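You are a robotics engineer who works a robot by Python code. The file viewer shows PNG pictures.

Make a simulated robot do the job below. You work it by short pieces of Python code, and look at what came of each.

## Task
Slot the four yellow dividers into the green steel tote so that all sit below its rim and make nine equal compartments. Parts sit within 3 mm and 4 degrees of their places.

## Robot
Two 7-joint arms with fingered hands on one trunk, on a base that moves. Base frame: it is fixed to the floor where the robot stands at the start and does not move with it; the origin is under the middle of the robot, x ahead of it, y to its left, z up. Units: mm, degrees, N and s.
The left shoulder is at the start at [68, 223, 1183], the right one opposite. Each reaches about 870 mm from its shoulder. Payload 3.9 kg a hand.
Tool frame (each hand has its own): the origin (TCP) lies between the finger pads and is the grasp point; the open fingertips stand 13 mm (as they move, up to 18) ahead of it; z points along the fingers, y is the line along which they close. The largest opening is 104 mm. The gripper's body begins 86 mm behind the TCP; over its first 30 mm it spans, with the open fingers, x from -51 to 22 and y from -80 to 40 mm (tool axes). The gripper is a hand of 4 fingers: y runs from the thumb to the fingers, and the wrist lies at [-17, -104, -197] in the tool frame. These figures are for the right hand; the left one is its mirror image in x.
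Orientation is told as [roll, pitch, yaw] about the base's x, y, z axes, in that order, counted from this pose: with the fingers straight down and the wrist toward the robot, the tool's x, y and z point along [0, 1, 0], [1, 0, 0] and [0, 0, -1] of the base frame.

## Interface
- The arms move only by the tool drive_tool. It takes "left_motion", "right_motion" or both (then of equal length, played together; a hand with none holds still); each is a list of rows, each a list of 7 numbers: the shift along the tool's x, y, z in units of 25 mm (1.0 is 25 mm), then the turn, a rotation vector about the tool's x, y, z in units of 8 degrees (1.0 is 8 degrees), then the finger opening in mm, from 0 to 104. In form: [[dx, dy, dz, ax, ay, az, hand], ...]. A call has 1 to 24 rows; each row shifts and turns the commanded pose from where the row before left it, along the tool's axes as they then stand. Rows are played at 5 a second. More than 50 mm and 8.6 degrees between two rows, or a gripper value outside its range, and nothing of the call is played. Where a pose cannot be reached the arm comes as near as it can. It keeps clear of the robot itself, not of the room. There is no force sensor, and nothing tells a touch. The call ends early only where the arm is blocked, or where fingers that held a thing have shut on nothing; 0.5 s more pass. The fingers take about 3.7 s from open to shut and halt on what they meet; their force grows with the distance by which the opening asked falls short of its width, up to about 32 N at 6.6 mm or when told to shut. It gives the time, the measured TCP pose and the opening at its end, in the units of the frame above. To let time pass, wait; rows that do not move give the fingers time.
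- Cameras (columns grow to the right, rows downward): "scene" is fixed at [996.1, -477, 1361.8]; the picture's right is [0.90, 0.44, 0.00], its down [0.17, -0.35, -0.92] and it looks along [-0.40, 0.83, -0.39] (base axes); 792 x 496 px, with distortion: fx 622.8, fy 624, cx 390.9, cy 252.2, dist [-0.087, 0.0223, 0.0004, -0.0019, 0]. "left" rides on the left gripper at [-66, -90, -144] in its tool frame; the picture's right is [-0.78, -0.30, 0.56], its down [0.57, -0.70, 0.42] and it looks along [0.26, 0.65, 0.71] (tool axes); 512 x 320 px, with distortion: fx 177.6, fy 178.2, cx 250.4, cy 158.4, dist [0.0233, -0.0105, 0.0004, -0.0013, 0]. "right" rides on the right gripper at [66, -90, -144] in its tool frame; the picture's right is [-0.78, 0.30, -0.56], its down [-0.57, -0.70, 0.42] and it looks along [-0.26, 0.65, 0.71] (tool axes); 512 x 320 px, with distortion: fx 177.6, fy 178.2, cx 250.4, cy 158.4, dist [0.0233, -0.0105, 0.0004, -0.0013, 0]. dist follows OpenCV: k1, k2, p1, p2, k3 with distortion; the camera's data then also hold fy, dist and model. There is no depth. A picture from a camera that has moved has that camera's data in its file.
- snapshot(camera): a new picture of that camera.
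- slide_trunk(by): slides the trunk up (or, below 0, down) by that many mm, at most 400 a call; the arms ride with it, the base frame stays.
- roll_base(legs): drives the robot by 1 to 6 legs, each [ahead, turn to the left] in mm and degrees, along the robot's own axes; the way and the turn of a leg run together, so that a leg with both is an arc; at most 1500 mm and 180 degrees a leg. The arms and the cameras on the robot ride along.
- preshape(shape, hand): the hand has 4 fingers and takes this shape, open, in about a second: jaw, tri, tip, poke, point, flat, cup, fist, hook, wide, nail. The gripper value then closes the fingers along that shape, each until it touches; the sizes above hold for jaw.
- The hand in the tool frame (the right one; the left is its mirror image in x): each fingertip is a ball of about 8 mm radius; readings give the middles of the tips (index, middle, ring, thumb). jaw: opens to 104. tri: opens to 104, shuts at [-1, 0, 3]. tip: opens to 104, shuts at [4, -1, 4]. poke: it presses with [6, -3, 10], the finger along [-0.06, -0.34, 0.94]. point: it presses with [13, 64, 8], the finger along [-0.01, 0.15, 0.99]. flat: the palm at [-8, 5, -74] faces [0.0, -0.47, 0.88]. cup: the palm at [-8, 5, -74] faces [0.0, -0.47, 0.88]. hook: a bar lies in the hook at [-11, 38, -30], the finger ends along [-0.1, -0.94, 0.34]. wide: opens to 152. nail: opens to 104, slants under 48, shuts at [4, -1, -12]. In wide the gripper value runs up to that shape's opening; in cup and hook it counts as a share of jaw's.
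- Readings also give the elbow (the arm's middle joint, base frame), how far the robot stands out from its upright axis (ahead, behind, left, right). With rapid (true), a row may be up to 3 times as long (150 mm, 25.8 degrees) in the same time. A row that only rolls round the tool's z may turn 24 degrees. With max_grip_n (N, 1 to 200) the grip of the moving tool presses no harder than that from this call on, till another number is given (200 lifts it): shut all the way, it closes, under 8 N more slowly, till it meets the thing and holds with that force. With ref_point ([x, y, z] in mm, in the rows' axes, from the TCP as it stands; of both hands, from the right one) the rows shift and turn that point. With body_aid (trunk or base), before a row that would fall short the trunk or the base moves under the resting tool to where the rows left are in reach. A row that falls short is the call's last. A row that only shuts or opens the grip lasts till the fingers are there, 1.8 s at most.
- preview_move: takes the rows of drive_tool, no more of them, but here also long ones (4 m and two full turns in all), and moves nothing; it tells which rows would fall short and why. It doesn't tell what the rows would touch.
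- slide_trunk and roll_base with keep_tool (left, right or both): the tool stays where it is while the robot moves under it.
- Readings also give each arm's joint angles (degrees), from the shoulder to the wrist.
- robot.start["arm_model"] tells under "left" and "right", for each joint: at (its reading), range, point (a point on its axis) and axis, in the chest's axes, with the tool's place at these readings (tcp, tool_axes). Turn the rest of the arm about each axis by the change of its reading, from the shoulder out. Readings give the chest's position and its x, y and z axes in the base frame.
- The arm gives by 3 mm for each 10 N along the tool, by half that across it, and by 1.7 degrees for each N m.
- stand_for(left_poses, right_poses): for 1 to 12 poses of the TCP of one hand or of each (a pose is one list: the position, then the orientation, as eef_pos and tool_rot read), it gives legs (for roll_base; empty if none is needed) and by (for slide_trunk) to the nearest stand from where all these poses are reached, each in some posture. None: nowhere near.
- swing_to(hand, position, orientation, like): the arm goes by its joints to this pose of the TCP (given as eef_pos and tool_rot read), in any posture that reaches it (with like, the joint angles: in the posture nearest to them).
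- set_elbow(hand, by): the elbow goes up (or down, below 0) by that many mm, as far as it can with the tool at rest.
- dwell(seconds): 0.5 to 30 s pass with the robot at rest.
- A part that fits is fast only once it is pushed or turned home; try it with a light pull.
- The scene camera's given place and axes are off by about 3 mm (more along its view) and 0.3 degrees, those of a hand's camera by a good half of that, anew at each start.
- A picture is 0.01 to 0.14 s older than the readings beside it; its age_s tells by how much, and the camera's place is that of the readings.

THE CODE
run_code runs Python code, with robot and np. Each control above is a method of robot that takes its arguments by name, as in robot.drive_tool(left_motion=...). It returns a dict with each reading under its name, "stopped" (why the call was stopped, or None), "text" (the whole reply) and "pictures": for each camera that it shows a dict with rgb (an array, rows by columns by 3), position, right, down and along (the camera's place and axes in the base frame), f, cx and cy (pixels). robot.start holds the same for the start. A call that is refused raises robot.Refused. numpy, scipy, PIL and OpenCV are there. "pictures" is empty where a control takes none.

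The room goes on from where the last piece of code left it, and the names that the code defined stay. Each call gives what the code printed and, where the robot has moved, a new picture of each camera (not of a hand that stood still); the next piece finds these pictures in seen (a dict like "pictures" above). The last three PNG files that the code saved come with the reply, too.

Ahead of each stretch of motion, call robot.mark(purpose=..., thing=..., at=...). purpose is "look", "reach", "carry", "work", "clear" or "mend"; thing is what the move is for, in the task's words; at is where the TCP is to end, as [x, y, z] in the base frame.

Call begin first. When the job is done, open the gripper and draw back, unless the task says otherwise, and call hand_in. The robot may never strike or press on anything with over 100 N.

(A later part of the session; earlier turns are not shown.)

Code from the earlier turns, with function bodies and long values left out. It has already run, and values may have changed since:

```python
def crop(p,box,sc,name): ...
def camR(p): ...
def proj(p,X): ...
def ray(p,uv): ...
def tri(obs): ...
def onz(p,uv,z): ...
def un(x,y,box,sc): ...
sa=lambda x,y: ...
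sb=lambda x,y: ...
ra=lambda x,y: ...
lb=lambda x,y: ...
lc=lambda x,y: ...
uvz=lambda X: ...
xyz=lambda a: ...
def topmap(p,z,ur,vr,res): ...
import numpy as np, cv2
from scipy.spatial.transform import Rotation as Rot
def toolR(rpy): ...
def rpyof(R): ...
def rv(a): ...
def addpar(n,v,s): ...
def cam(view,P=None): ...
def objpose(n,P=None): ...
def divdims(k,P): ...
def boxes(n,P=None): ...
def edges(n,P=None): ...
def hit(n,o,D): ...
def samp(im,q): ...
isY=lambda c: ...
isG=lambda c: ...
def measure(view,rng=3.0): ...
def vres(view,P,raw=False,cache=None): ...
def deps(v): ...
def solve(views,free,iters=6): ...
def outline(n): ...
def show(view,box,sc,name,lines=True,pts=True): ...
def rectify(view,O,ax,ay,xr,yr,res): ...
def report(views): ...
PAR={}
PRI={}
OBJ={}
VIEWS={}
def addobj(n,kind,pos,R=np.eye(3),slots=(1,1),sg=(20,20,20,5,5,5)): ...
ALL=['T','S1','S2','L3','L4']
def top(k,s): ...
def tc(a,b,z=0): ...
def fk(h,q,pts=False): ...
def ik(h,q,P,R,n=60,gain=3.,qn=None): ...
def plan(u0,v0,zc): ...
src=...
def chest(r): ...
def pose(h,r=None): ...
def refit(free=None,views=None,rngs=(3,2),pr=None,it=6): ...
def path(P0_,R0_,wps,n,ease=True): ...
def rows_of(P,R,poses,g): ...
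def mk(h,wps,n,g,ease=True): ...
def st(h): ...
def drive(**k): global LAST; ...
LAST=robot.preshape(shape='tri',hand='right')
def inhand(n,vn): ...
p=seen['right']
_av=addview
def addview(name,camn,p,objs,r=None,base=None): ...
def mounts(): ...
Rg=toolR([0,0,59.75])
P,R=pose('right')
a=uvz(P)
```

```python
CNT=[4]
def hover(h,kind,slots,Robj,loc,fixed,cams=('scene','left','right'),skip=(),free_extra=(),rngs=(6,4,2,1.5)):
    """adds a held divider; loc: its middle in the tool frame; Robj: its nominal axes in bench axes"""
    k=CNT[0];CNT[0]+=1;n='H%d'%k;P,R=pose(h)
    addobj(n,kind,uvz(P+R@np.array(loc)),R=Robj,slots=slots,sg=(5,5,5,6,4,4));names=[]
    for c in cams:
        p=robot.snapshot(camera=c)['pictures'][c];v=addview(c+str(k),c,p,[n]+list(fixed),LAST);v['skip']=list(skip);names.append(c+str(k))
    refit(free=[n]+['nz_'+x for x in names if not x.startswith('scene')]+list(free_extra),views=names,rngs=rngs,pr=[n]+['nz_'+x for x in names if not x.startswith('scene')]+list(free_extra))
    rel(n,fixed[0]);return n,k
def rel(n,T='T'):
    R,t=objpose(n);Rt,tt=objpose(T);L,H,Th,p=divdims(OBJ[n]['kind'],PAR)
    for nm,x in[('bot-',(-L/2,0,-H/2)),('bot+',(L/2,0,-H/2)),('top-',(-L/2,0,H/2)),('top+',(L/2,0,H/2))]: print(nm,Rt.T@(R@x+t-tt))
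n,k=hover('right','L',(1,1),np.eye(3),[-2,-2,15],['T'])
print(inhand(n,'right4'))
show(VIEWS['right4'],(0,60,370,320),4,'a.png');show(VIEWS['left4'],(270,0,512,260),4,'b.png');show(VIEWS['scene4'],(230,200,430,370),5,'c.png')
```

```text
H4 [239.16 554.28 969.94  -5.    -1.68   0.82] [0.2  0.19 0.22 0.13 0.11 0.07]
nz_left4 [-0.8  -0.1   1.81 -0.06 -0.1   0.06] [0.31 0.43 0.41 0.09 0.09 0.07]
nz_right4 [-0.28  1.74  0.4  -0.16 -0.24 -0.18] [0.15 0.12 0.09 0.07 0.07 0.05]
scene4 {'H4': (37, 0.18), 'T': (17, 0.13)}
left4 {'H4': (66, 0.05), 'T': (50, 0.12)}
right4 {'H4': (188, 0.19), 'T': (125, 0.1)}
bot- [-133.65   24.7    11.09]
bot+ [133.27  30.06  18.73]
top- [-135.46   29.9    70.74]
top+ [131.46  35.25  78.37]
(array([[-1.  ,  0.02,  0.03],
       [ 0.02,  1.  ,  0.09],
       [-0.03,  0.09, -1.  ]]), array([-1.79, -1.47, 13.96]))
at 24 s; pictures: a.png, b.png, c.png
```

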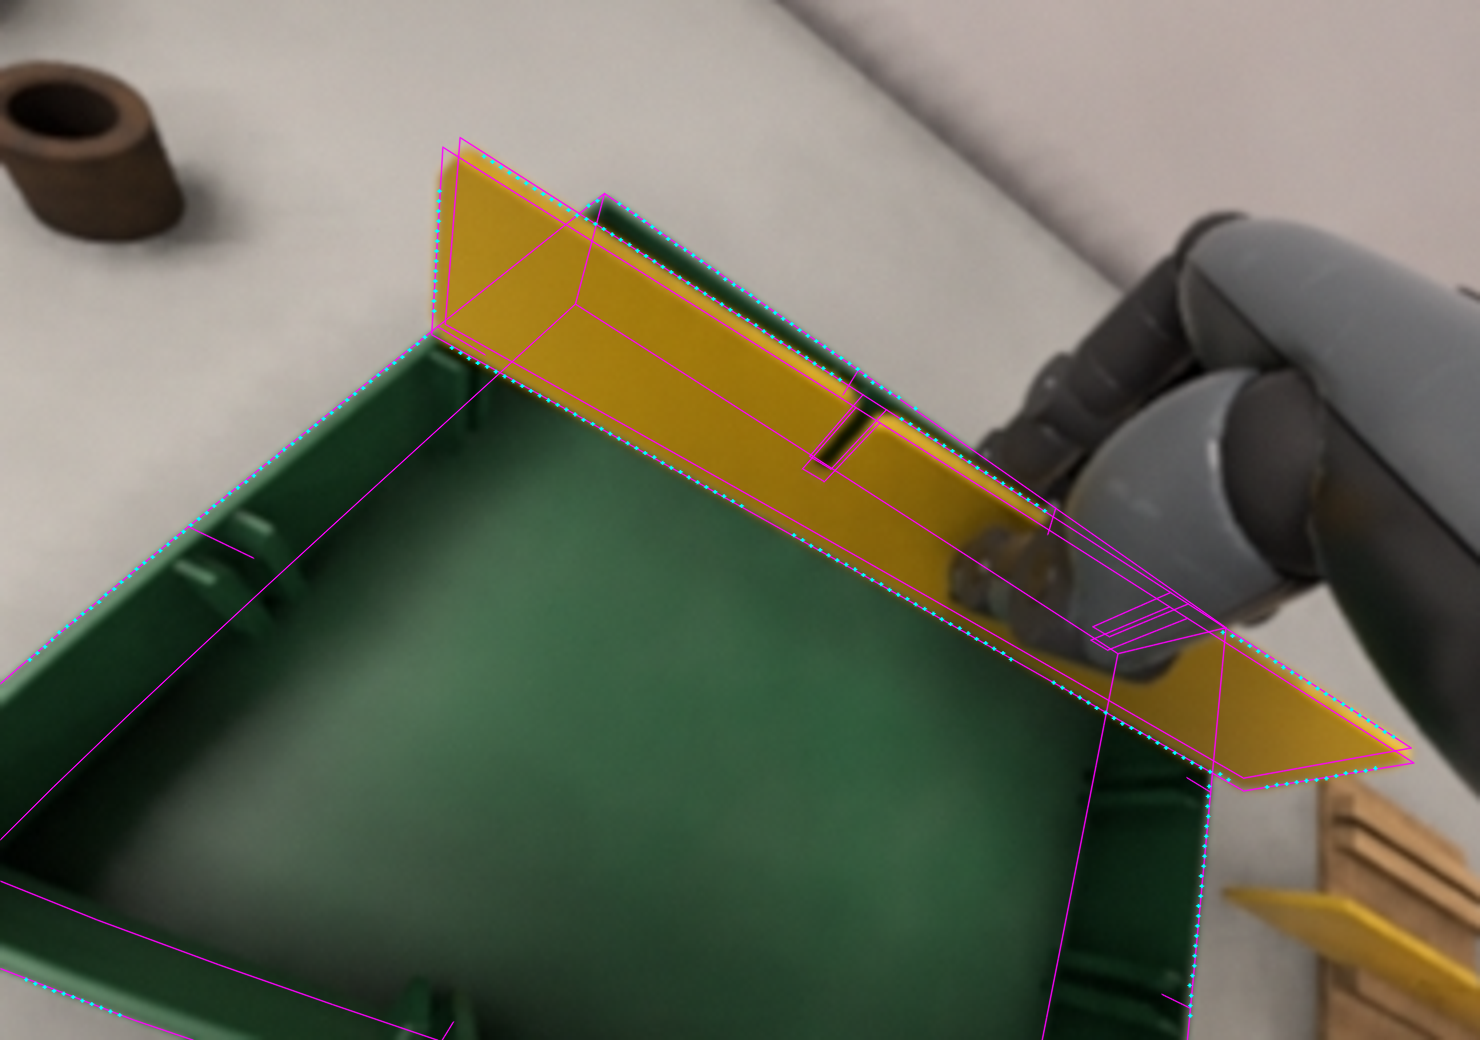

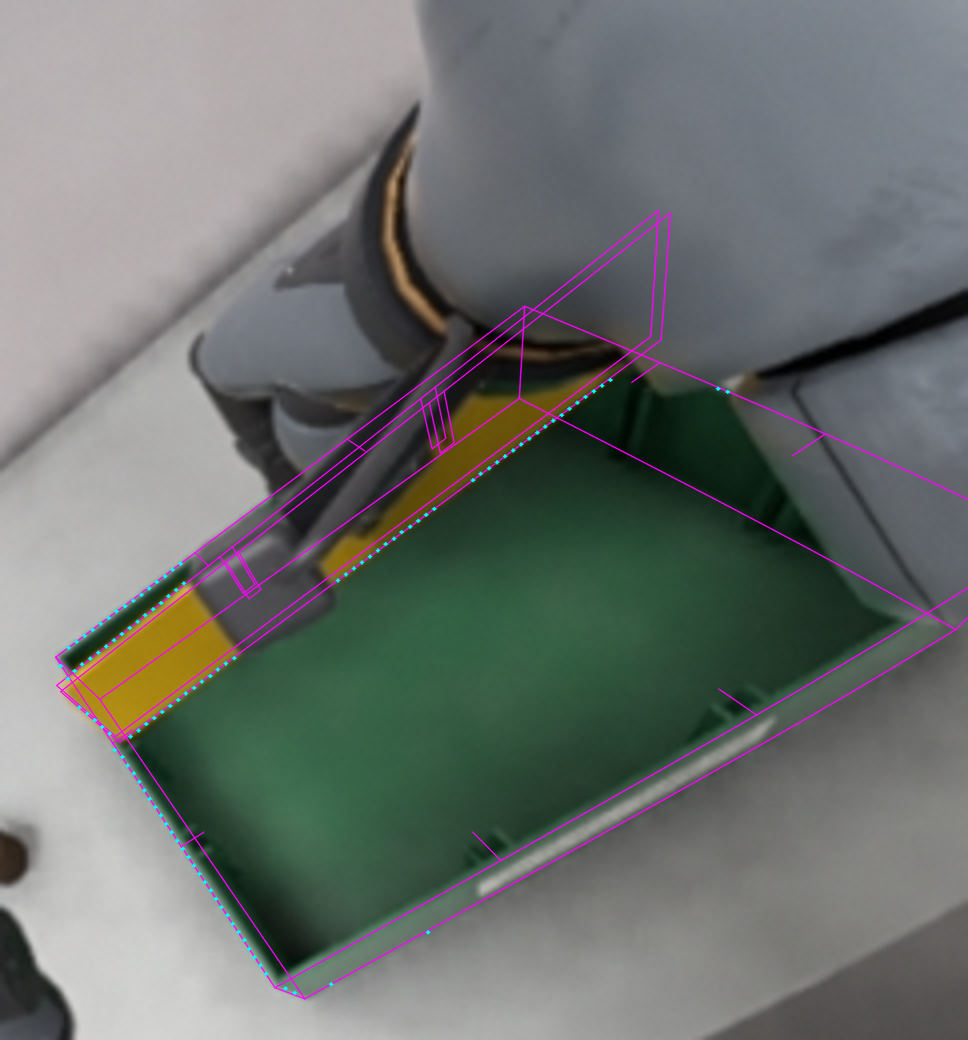

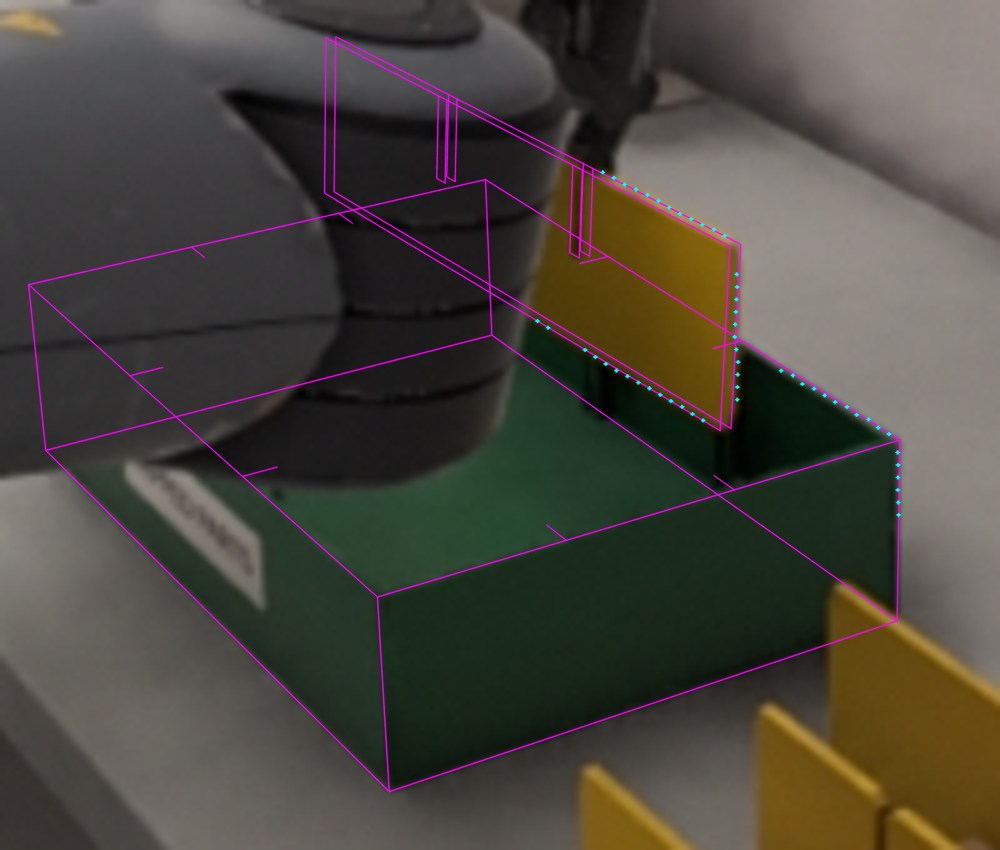

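```python
refit(rngs=(2,));rel('H4')
def target(h,n,cx,cy,zb,T='T'):
    """tool pose which brings held divider n upright to tote place (cx,cy), its bottom zb above the rim"""
    R,t=objpose(n);Rt,tt=objpose(T);Rd=Rt@OBJ[n]['R'];td=tt+Rt@np.array([cx,cy,zb+30]);D=Rd@R.T;P,Rh=pose(h)
    return td+D@(P-t),D@Rh
Pg,Rg=target('right','H4',0,30,0);print(uvz(Pg),rpyof(Rg))
drive(right_motion=mk('right',[(Pg,Rg)],5,0))
n,k=hover('right','L',(1,1),np.eye(3),[-1.8,-1.5,14],['T'])
show(VIEWS['right%d'%k],(0,60,370,320),4,'a.png');show(VIEWS['scene%d'%k],(230,200,430,370),5,'c.png')
```

```text
pix [-0.42] [0.18]
bias_scene [ 0.05 -0.37] [0.05 0.07]
bias_hand [ 0.02 -0.1 ] [0.03 0.08]
cam_scene [ 2.27 -1.16 -1.53  0.23  0.1  -0.04] [1.58 1.52 1.44 0.07 0.09 0.07]
cam_left [ 0.03  0.47  0.24  0.12 -0.09  0.23] [1.08 1.04 1.41 0.1  0.1  0.09]
cam_right [ 0.86  0.38  4.12 -0.19  0.14  0.1 ] [1.09 0.99 1.32 0.09 0.08 0.08]
div [267.   176.98  59.93   3.99  90.    60.  ] [0.26 0.23 0.15 0.08 0.01 0.01]
tote [276.09 186.32  65.9 ] [0.31 0.25 0.61]
T [240.57 524.22 924.7    0.    -0.    -0.24] [0.94 1.01 1.41 0.01 0.01 0.09]
S1 [582.02 432.53 897.72   0.42   0.    -0.16] [0.97 1.05 1.4  0.12 0.02 0.1 ]
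S2 [581.8  488.49 896.77   0.47   0.    -0.23] [0.97 1.05 1.4  0.11 0.02 0.09]
L3 [581.75 543.5  897.09   0.38   0.    -0.19] [0.98 1.06 1.4  0.1  0.02 0.09]
L4 [581.91 598.65 897.05   0.73  -0.    -0.18] [1.   1.08 1.41 0.12 0.02 0.09]
base0 [ 0.16  0.45 -0.01] [0.82 0.83 0.07]
H4 [239.63 554.17 969.55  -4.94  -1.67   0.85] [0.97 1.02 1.41 0.17 0.12 0.12]
right3 {'T': (27, 0.12), 'S2': (4, 0.03), 'L3': (190, 0.05), 'L4': (145, 0.06)}
scene4 {'H4': (37, 0.18), 'T': (17, 0.13)}
left4 {'H4': (66, 0.05), 'T': (50, 0.12)}
right4 {'H4': (188, 0.19), 'T': (126, 0.1)}
bot- [-133.59   24.67   11.23]
bot+ [133.25  30.08  18.8 ]
top- [-135.39   29.82   70.91]
top+ [131.45  35.22  78.48]
[239.91 553.26 968.64] [ 1.82 -4.92 58.64]
right t 25.2 uvz [240.32 553.75 967.5 ] rot [1.8, -5.0, 58.7] grip 0.1 tips [[7.5, 4.7, 4.0], [-11.0, 5.5, 3.5], [-31.0, -3.9, -63.6], [0.0, -9.4, 1.7]] q [76.4, 7.8, -72.2, 81.8, 32.3, -85.2, 87.3] stopped None
H5 [241.35 555.1  954.44  -0.29   1.11   0.53] [0.2  0.22 0.22 0.12 0.1  0.07]
nz_left5 [-0.27 -0.59  0.42  0.15 -0.07 -0.05] [0.38 0.49 0.62 0.09 0.1  0.08]
nz_right5 [ 0.25  1.84 -0.06 -0.14  0.1   0.05] [0.14 0.2  0.14 0.07 0.09 0.07]
scene5 {'H5': (35, 0.14), 'T': (19, 0.12)}
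left5 {'H5': (56, 0.08), 'T': (57, 0.11)}
right5 {'H5': (191, 0.17), 'T': (117, 0.1)}
bot- [-133.39   28.93    2.38]
bot+ [133.54  32.53  -2.8 ]
top- [-132.23   29.25   62.3 ]
top+ [134.7   32.84  57.11]
at 25 s; pictures: scene, right, a.png, c.png
```

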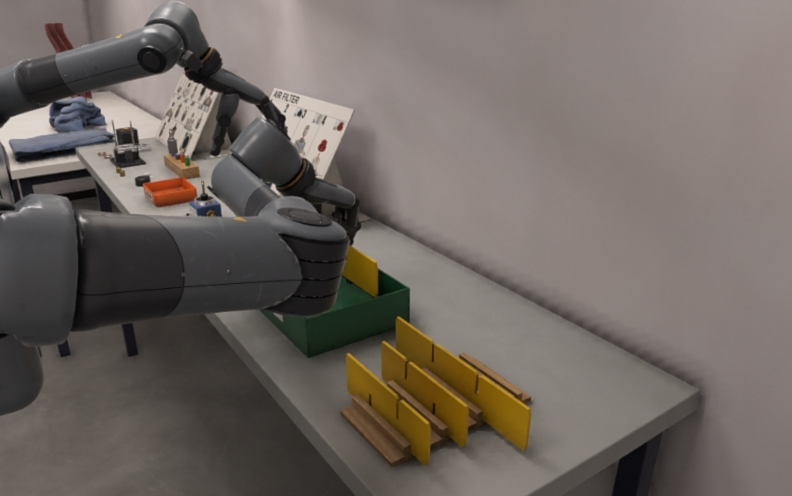

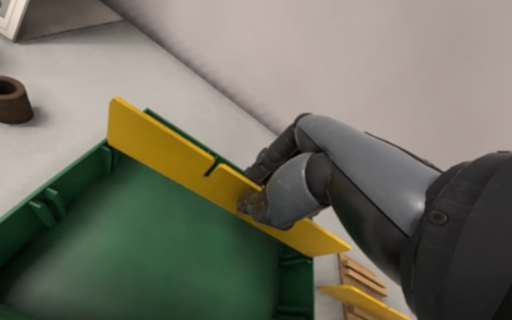

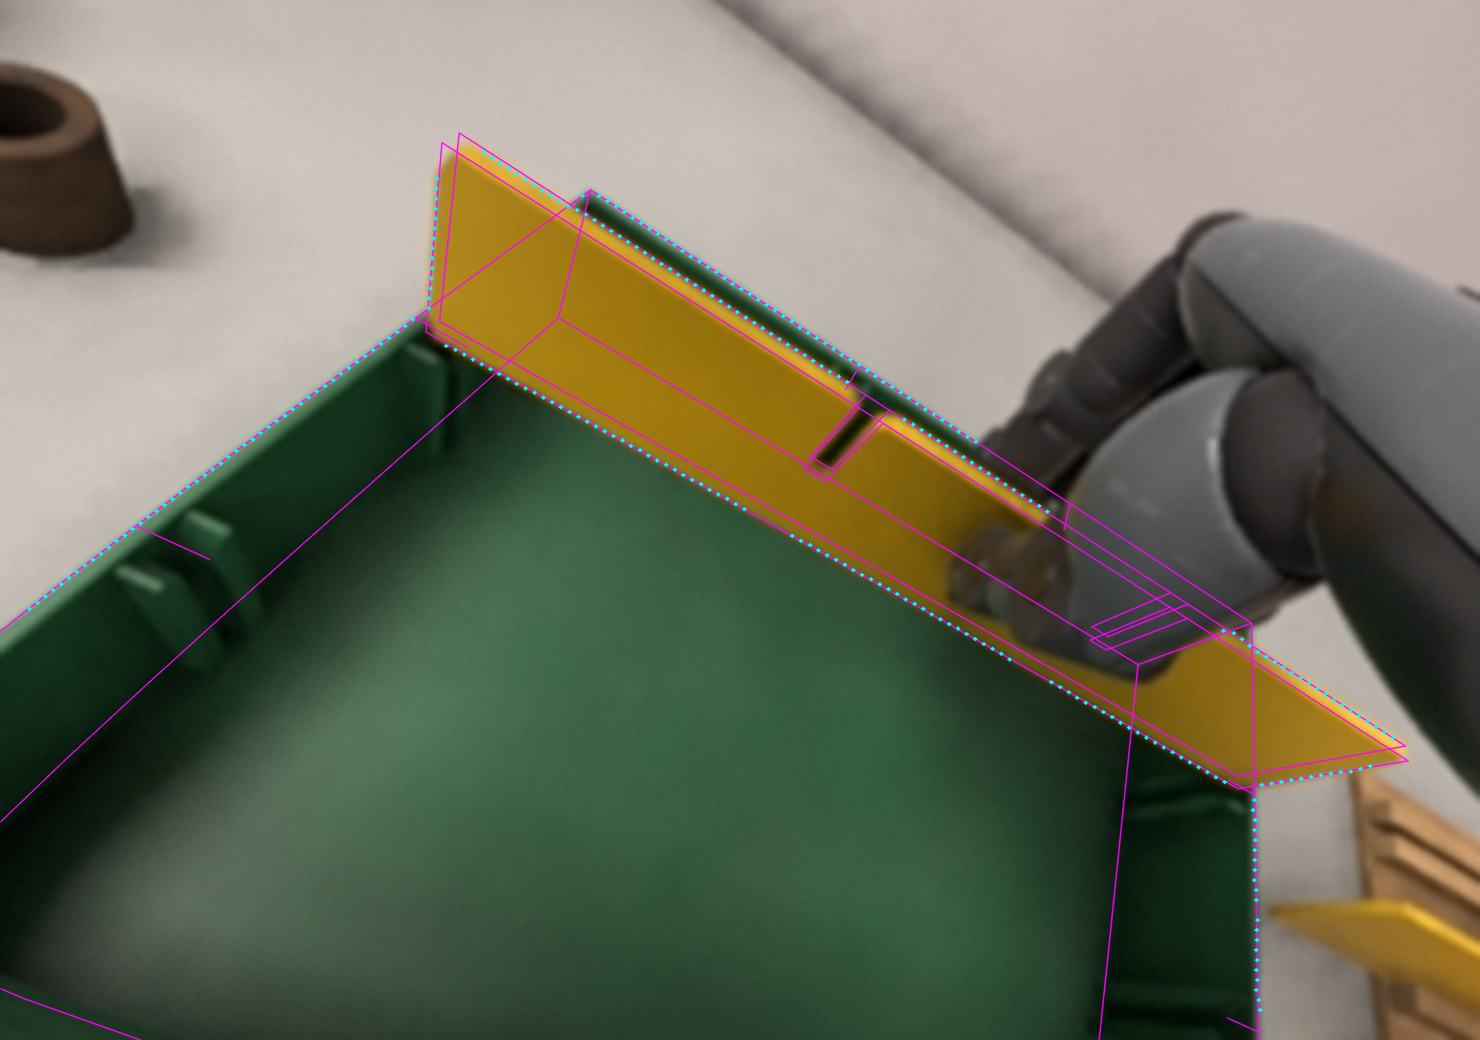

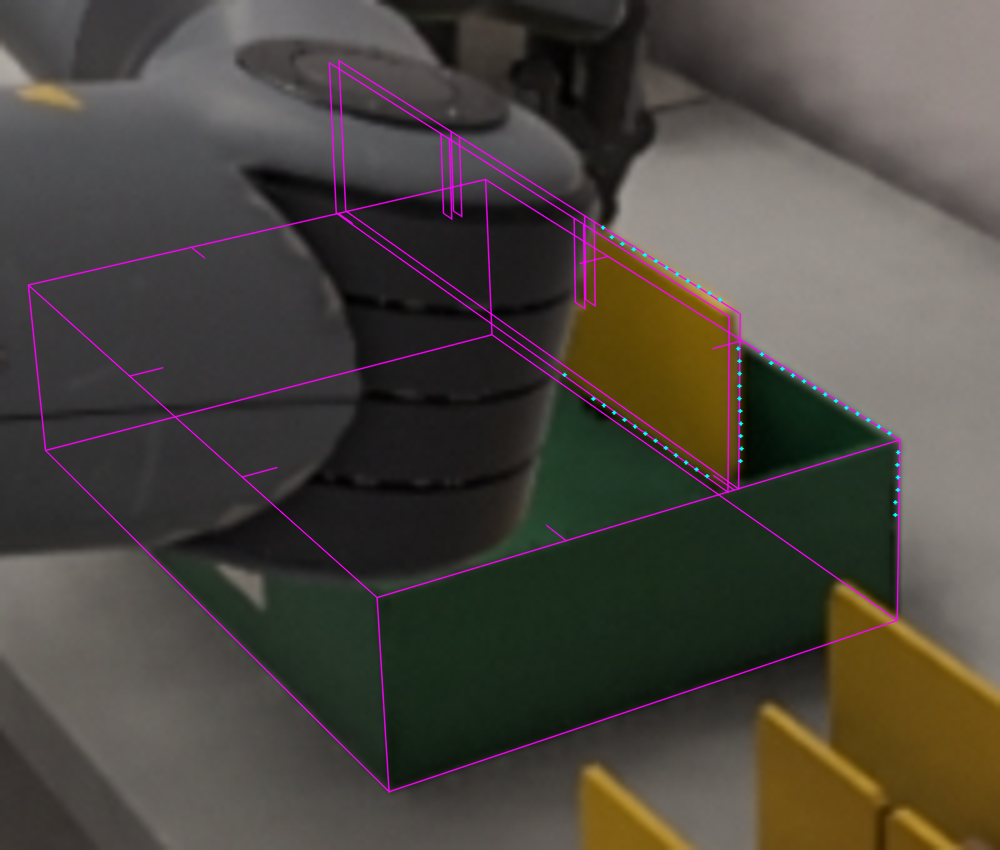

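```python
src=src.replace("f=pr[:,1]-pr[:,0] if k=='T' else (pr[:,0]+pr[:,1])/2-pr[:,2]","pl=samp(iml,x[j]+ss[:,None]*nr[j]); f=pl[:,1]-pl[:,0] if k=='T' else (pl[:,0]+pl[:,1])/2-pl[:,2]")
src=src.replace("h,w=im.shape[:2]; M={}","h,w=im.shape[:2]; M={}; iml=128*(im/128)**GAM").replace("fi-fo<16","fi-fo<9").replace("fi-fo<35","fi-fo<25")
exec(src)
import copy
keep=copy.deepcopy(PAR)
for GAM in(1.0,1.5,2.2):
    PAR.update(copy.deepcopy(keep));print('GAM',GAM)
    refit(rngs=(2,1.5),pr=['pix','bias_scene','bias_hand','div','tote','T','H4','H5'],it=8)
    al=np.concatenate([e for v in VIEWS.values() for n,e in vres(v,PAR,raw=True).items() if n!='T']);at=np.concatenate([e for v in VIEWS.values() for n,e in vres(v,PAR,raw=True).items() if n=='T'])
    print(np.abs(al).mean(),len(al),np.abs(at).mean(),len(at));rel('H5')
a=VIEWS['right4']['p']['rgb'].astype(int);b=VIEWS['right5']['p']['rgb'].astype(int)
crop({'rgb':np.clip(128+2*(a-b),0,255).astype('u1')},(90,80,370,280),5,'a.png')
```

```text
GAM 1.0
pix [-0.39] [0.18]
bias_scene [ 0.1 -0.3] [0.04 0.06]
bias_hand [ 0.06 -0.06] [0.03 0.08]
div [266.98 176.95  59.84   3.86  90.    60.  ] [0.25 0.23 0.14 0.07 0.01 0.01]
tote [276.02 186.32  66.2 ] [0.29 0.24 0.41]
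T [240.72 524.56 924.07   0.    -0.    -0.22] [0.91 0.97 1.33 0.01 0.01 0.09]
H4 [239.82 554.45 969.05  -5.    -1.65   0.87] [0.93 0.98 1.33 0.17 0.12 0.11]
H5 [241.5  555.35 953.92  -0.33   1.1    0.54] [0.93 0.98 1.34 0.16 0.12 0.11]
right4 {'H4': (188, 0.16), 'T': (125, 0.1)}
scene5 {'H5': (35, 0.13), 'T': (36, 0.15)}
left5 {'H5': (56, 0.09), 'T': (70, 0.12)}
right5 {'H5': (191, 0.08), 'T': (116, 0.1)}
0.17960578479748165 2133 0.14260859267928924 1045
bot- [-133.37   28.87    2.51]
bot+ [133.53  32.37  -2.64]
top- [-132.22   29.22   62.34]
top+ [134.68  32.72  57.19]
GAM 1.5
pix [-0.45] [0.17]
bias_scene [0.15 0.17] [0.04 0.06]
bias_hand [0.08 0.3 ] [0.03 0.08]
div [267.53 177.45  59.58   3.76  90.    60.  ] [0.25 0.22 0.14 0.07 0.01 0.01]
tote [275.72 185.93  66.13] [0.29 0.24 0.42]
T [240.42 523.54 924.75   0.     0.    -0.17] [0.91 0.97 1.33 0.01 0.01 0.09]
H4 [239.42 553.46 969.38  -5.05  -1.75   0.95] [0.93 0.98 1.33 0.16 0.11 0.11]
H5 [240.92 553.95 954.52  -0.25   0.8    0.44] [0.93 0.98 1.34 0.15 0.11 0.11]
right4 {'H4': (189, 0.07), 'T': (128, 0.08)}
scene5 {'H5': (36, 0.09), 'T': (38, 0.09)}
left5 {'H5': (59, 0.08), 'T': (72, 0.09)}
right5 {'H5': (190, 0.06), 'T': (117, 0.06)}
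0.13586963441156852 2097 0.11782968798548771 1058
bot- [-133.75   28.85    1.84]
bot+ [133.74  31.71  -1.87]
top- [-132.93   29.11   61.41]
top+ [134.57  31.98  57.7 ]
GAM 2.2
pix [-0.39] [0.17]
bias_scene [0.21 0.43] [0.05 0.06]
bias_hand [0.11 0.5 ] [0.03 0.08]
div [268.11 178.03  59.28   3.62  90.    60.  ] [0.25 0.23 0.14 0.07 0.01 0.01]
tote [275.51 185.81  66.16] [0.29 0.24 0.45]
T [240.64 523.01 925.81   0.     0.    -0.22] [0.9  0.97 1.33 0.01 0.01 0.09]
H4 [239.52 552.61 970.41  -4.99  -2.01   0.75] [0.93 0.98 1.33 0.17 0.11 0.11]
H5 [241.03 553.09 955.74  -0.22   0.52   0.26] [0.93 0.98 1.34 0.16 0.12 0.11]
right4 {'H4': (189, 0.09), 'T': (129, 0.08)}
scene5 {'H5': (34, 0.09), 'T': (26, 0.07)}
left5 {'H5': (61, 0.08), 'T': (72, 0.11)}
right5 {'H5': (189, 0.1), 'T': (117, 0.07)}
0.1556290332386697 2021 0.12116118416173871 1026
bot- [-134.03   28.85    1.51]
bot+ [134.05  31.1   -0.92]
top- [-133.5    29.08   60.79]
top+ [134.59  31.32  58.36]
at 25 s; pictures: a.png
```

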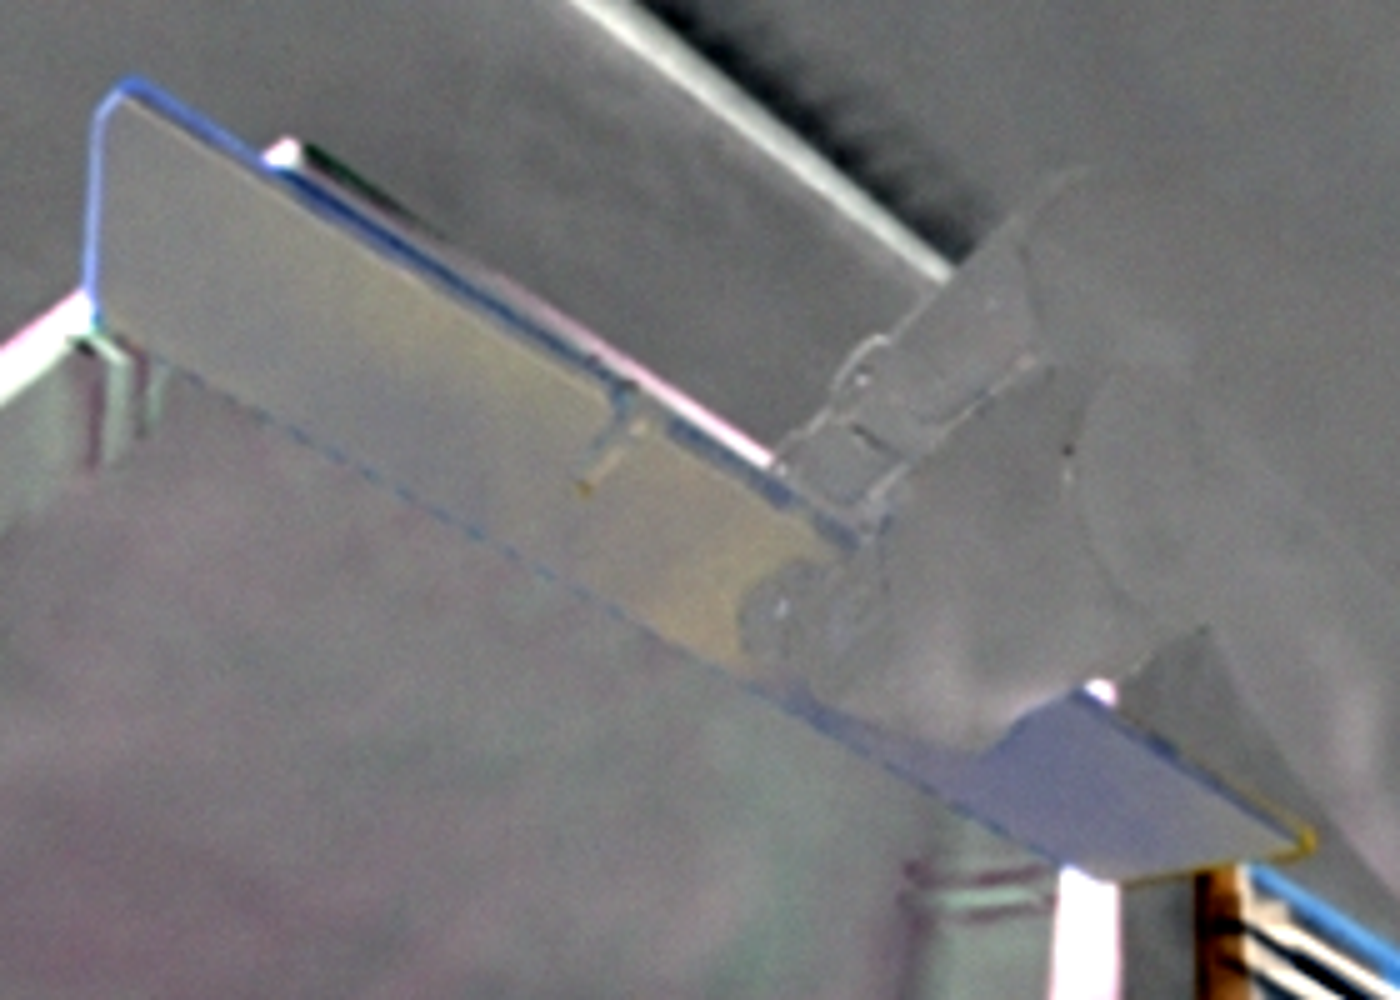

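```python
GAM=1.65
PRI['div']=(np.array([268,178,59.5,4,90,60.]),np.array([.7,.7,.7,.15,.01,.01]));PRI['bias_scene']=(np.zeros(2),np.ones(2)*.4);PRI['bias_hand']=(np.zeros(2),np.ones(2)*.4)
refit(rngs=(2,1.5),it=8);rel('H5')
P1,Rg=target('right','H5',0,30,-2);P2,_=target('right','H5',0,30,-22)
P,R=pose('right')
drive(right_motion=rows_of(P,R,path(P,R,[(P1,Rg)],2,False)+path(P1,Rg,[(P2,Rg)],6),0))
n,k=hover('right','L',(1,1),np.eye(3),[-1.8,-1.5,14],['T'])
show(VIEWS['right%d'%k],(0,60,370,320),4,'a.png',lines=False)
```

```text
pix [-0.52] [0.17]
bias_scene [0.21 0.43] [0.05 0.07]
bias_hand [0.09 0.6 ] [0.03 0.09]
cam_scene [ 1.66 -0.87 -0.97  0.2   0.08 -0.01] [1.51 1.48 1.49 0.06 0.08 0.07]
cam_left [ 0.33  0.07  0.16 -0.05 -0.1   0.25] [1.04 0.99 1.34 0.09 0.1  0.09]
cam_right [ 0.48  0.28  4.35 -0.2   0.01  0.09] [1.04 0.96 1.25 0.08 0.07 0.08]
div [268.36 178.08  59.28   3.77  90.    60.  ] [0.33 0.29 0.2  0.08 0.01 0.01]
tote [275.93 185.95  65.98] [0.32 0.26 0.42]
T [240.39 523.75 924.08   0.     0.    -0.17] [0.91 0.97 1.34 0.01 0.01 0.09]
S1 [581.17 431.91 896.97  -0.28  -0.01  -0.11] [0.96 1.02 1.34 0.13 0.02 0.09]
S2 [581.08 487.43 896.37  -0.64  -0.01  -0.17] [0.96 1.02 1.34 0.09 0.02 0.09]
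L3 [581.38 543.06 895.97   0.01   0.    -0.15] [0.97 1.03 1.34 0.1  0.02 0.08]
L4 [581.42 598.11 896.34  -0.14   0.01  -0.19] [0.99 1.05 1.35 0.12 0.02 0.09]
base0 [ 0.21  0.3  -0.01] [0.81 0.82 0.07]
H4 [239.26 553.91 968.8   -5.36  -1.89   0.85] [0.93 0.99 1.34 0.17 0.11 0.11]
H5 [240.66 554.35 953.92  -0.5    0.59   0.29] [0.93 0.99 1.35 0.16 0.12 0.11]
right4 {'H4': (190, 0.07), 'T': (129, 0.09)}
scene5 {'H5': (35, 0.06), 'T': (37, 0.09)}
left5 {'H5': (60, 0.08), 'T': (69, 0.09)}
right5 {'H5': (190, 0.06), 'T': (116, 0.07)}
bot- [-134.29   29.26    1.57]
bot+ [134.04  31.42  -1.17]
top- [-133.69   29.78   60.85]
top+ [134.64  31.94  58.11]
right t 27.3 uvz [238.66 553.02 946.6 ] rot [1.0, -5.7, 58.4] grip 0.1 tips [[7.5, 4.7, 4.0], [-11.0, 5.5, 3.5], [-31.0, -3.9, -63.6], [0.0, -9.4, 1.7]] q [75.6, 6.9, -75.0, 80.5, 31.0, -84.0, 89.1] stopped None
H6 [239.85 553.12 932.21  -0.06  -0.17  -0.25] [0.19 0.2  0.2  0.11 0.1  0.07]
nz_left6 [-0.33 -0.38  0.92  0.03 -0.02 -0.02] [0.38 0.47 0.53 0.09 0.1  0.07]
nz_right6 [-0.43  0.65  0.29  0.06  0.09 -0.09] [0.11 0.18 0.12 0.06 0.08 0.06]
scene6 {'H6': (29, 0.12), 'T': (44, 0.11)}
left6 {'H6': (57, 0.07), 'T': (72, 0.09)}
right6 {'H6': (183, 0.07), 'T': (129, 0.09)}
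bot- [-134.72   29.51  -21.91]
bot+ [133.64  29.18 -21.1 ]
top- [-134.89   29.57   37.37]
top+ [133.46  29.24  38.18]
at 27 s; pictures: scene, right, a.png
```

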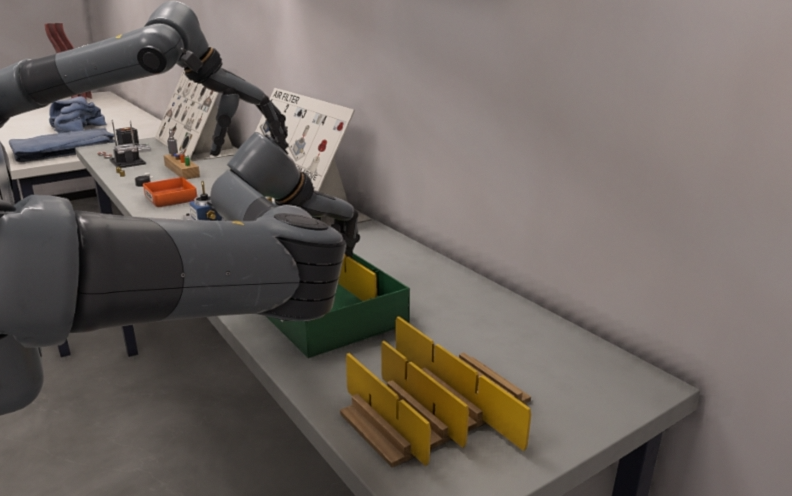

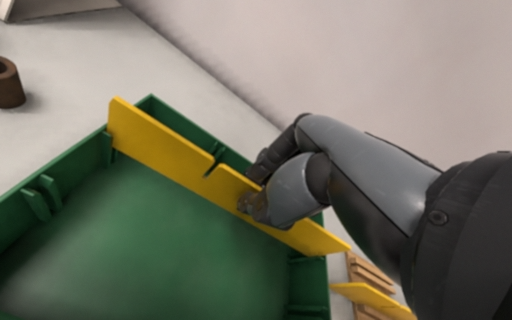

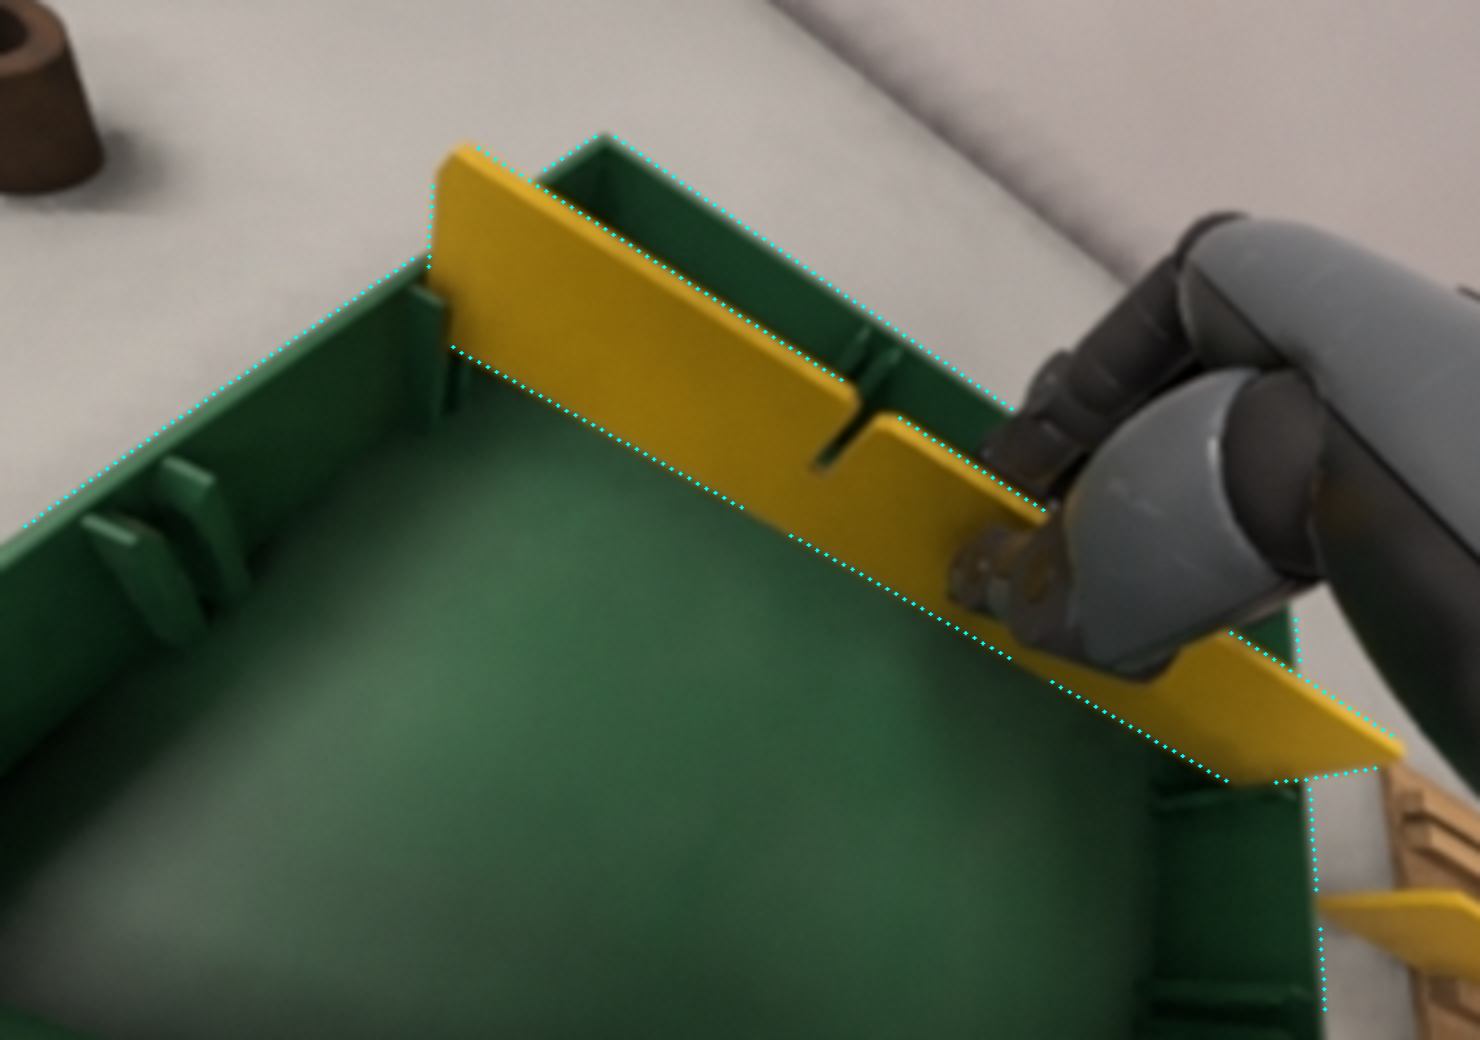

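```python
P,R=pose('right')
drive(right_motion=mk('right',[(P+xyz([.4,.5,-42]),R)],8,0))
n,k=hover('right','L',(1,1),np.eye(3),[-1.8,-1.5,14],['T'])
show(VIEWS['right%d'%k],(0,60,370,320),4,'a.png',lines=False)
```

```text
right t 29.2 uvz [240.5  553.85 907.3 ] rot [1.1, -5.7, 58.3] grip 0.1 tips [[6.7, 5.7, 4.6], [-11.0, 5.5, 3.5], [-31.0, -3.9, -63.6], [-0.1, -8.8, 1.6]] q [72.5, 5.7, -78.0, 77.6, 28.0, -80.6, 90.6] stopped None
H7 [238.26 554.38 892.19  -0.62   0.26   0.02] [1.33 0.42 0.55 0.18 0.23 0.2 ]
nz_left7 [-0.02  0.13 -0.02  0.01  0.02  0.04] [0.36 0.49 0.45 0.1  0.09 0.07]
nz_right7 [ 0.    1.19  0.3   0.02 -0.01 -0.06] [0.1  0.19 0.09 0.06 0.09 0.06]
scene7 {'H7': (13, 0.14), 'T': (34, 0.05)}
left7 {'H7': (44, 0.05), 'T': (89, 0.1)}
right7 {'H7': (138, 0.06), 'T': (144, 0.09)}
bot- [-136.53   29.85  -60.94]
bot+ [131.82  30.76 -62.13]
top- [-136.27   30.49   -1.66]
top+ [132.08  31.4   -2.85]
at 29 s; pictures: scene, right, a.png
```

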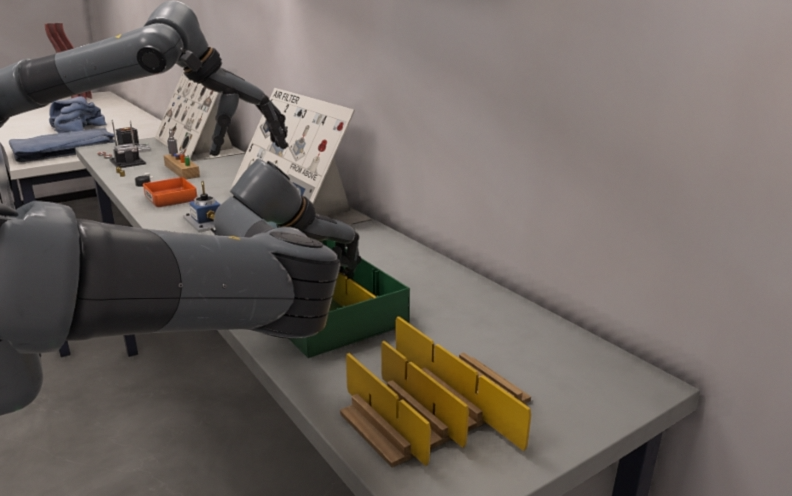

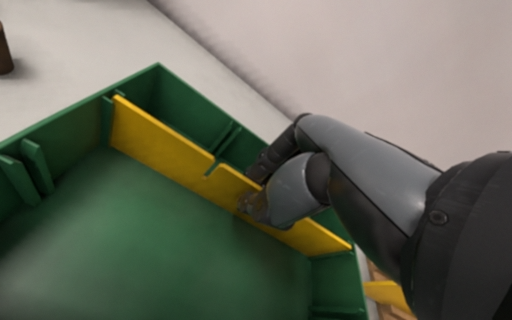

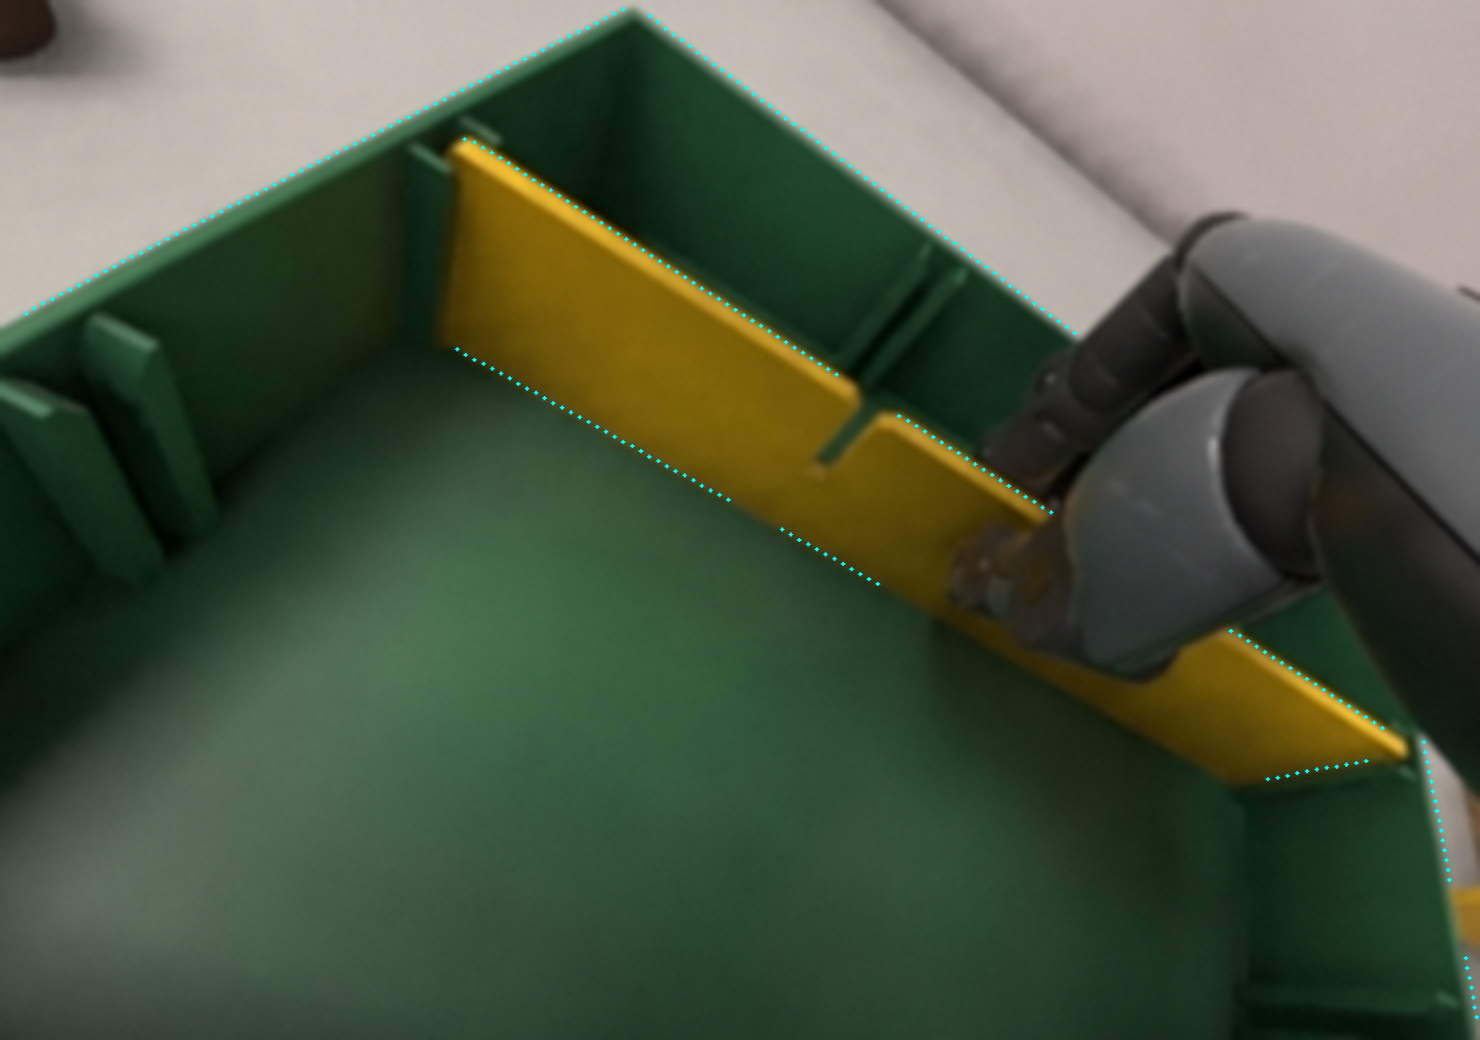

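```python
P,R=pose('right');a=uvz(P)
robot.mark(purpose='clear',thing='long yellow divider',at=xyz([a[0],a[1],975]).tolist())
drive(right_motion=[[0,0,0,0,0,0,28]])
Pg=xyz([580.5,487.8,911.5]);Rg=toolR([0,0,59.83])
robot.mark(purpose='reach',thing='short yellow divider',at=Pg.tolist())
drive(right_motion=mk('right',[(xyz([a[0],a[1],980]),R),(xyz([580.5,487.8,980]),Rg),(Pg,Rg)],22,28))
```

```text
right t 30.8 uvz [240.16 553.43 904.3 ] rot [1.1, -5.6, 58.3] grip 28.8 tips [[8.9, 22.5, 4.1], [-10.6, 21.0, 4.7], [-30.1, -7.6, -55.0], [0.6, -22.3, 3.1]] q [72.3, 5.6, -78.1, 77.5, 27.9, -80.4, 90.7] stopped None
right t 35.7 uvz [580.82 487.18 912.2 ] rot [0.2, 0.1, 59.6] grip 29.1 tips [[8.9, 22.5, 4.1], [-10.6, 21.0, 4.7], [-30.4, -6.7, -54.0], [0.6, -22.3, 3.1]] q [43.0, 67.5, -59.9, 129.9, 33.3, -71.9, 74.3] stopped None
at 36 s; pictures: scene, right
```

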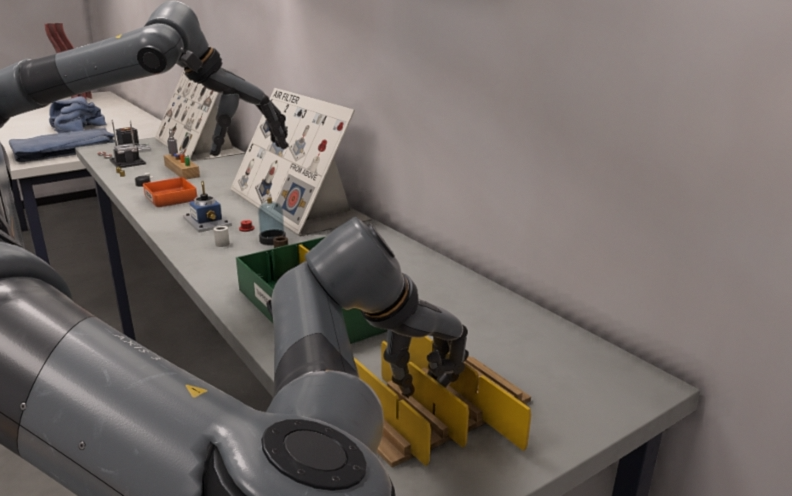

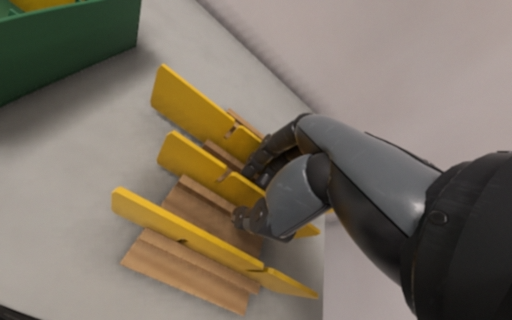

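```python
addobj('A','L',[240.4,554,892],sg=(.5,2,3,2,2,1))
for c in('left','right'):
    addview(c+'8',c,robot.snapshot(camera=c)['pictures'][c],['T','A','S1','S2','L3'],LAST)
CNT[0]=9
src=src.replace("if k=='T' and i%3==1 and view['cam']!='scene' and False: continue","if k!='T' and i%8>=6 and PAR[n][2]<915 and PAR[n][0]<380: continue");exec(src)
refit(rngs=(3,2),pr=['T','A','S1','S2','L3','div','nz_right8']);rel('A');print(inhand('S2','right8'))
show(VIEWS['right8'],(0,0,370,320),4,'a.png');show(VIEWS['left8'],(270,0,512,260),4,'b.png',lines=False)
P,R=pose('right');a=uvz(P);Rg=toolR([1,-5,149.3])
rows=mk('right',[(xyz([a[0],a[1],1010]),R),(xyz([300,522,1005]),Rg),(xyz([286,524,982]),Rg)],24,0)
print(np.abs(np.array(rows)).max(0),robot.preview_move(right_motion=rows)['text'])
```

```text
T [240.6  524.04 924.16   0.     0.    -0.11] [0.87 0.87 1.21 0.01 0.01 0.08]
A [240.4  554.36 892.39  -0.05  -0.08  -0.14] [0.5  1.3  2.53 0.39 1.36 0.69]
S1 [581.58 432.6  896.89  -0.11  -0.01  -0.11] [0.91 0.91 1.22 0.09 0.02 0.08]
S2 [581.57 487.79 896.56  -0.54  -0.01  -0.16] [0.92 0.92 1.21 0.08 0.02 0.08]
L3 [581.58 543.34 896.26   0.01   0.    -0.12] [0.93 0.93 1.21 0.09 0.02 0.07]
div [268.43 178.43  59.56   3.68  90.    60.  ] [0.3  0.26 0.16 0.07 0.01 0.01]
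nz_right8 [-0.66 -0.96 -0.57 -0.21 -0.06 -0.05] [0.39 0.39 0.35 0.07 0.08 0.05]
left7 {'H7': (23, 0.05), 'T': (93, 0.1)}
right7 {'H7': (128, 0.07), 'T': (143, 0.07)}
left8 {'T': (157, 0.09), 'A': (70, 0.04), 'L3': (33, 0.06)}
right8 {'T': (17, 0.18), 'S1': (111, 0.08), 'S2': (60, 0.11), 'L3': (85, 0.16)}
bot- [-134.44   30.36  -61.74]
bot+ [133.99  30.22 -61.36]
top- [-134.52   30.42   -2.18]
top+ [133.91  30.28  -1.8 ]
(array([[-1.  ,  0.  ,  0.  ],
       [ 0.  ,  1.  ,  0.01],
       [-0.  ,  0.01, -1.  ]]), array([-0.83,  1.84, 15.06]))
[0.7  0.66 0.74 0.03 0.04 0.77 0.  ] every row is in reach
right fingertips at the last pose, as now bent (base frame): [[485.0, 314.0, 979.0], [496.0, 331.0, 978.0], [534.0, 331.0, 1034.0], [527.0, 300.0, 976.0]]
at 36 s; pictures: scene, a.png, b.png
```

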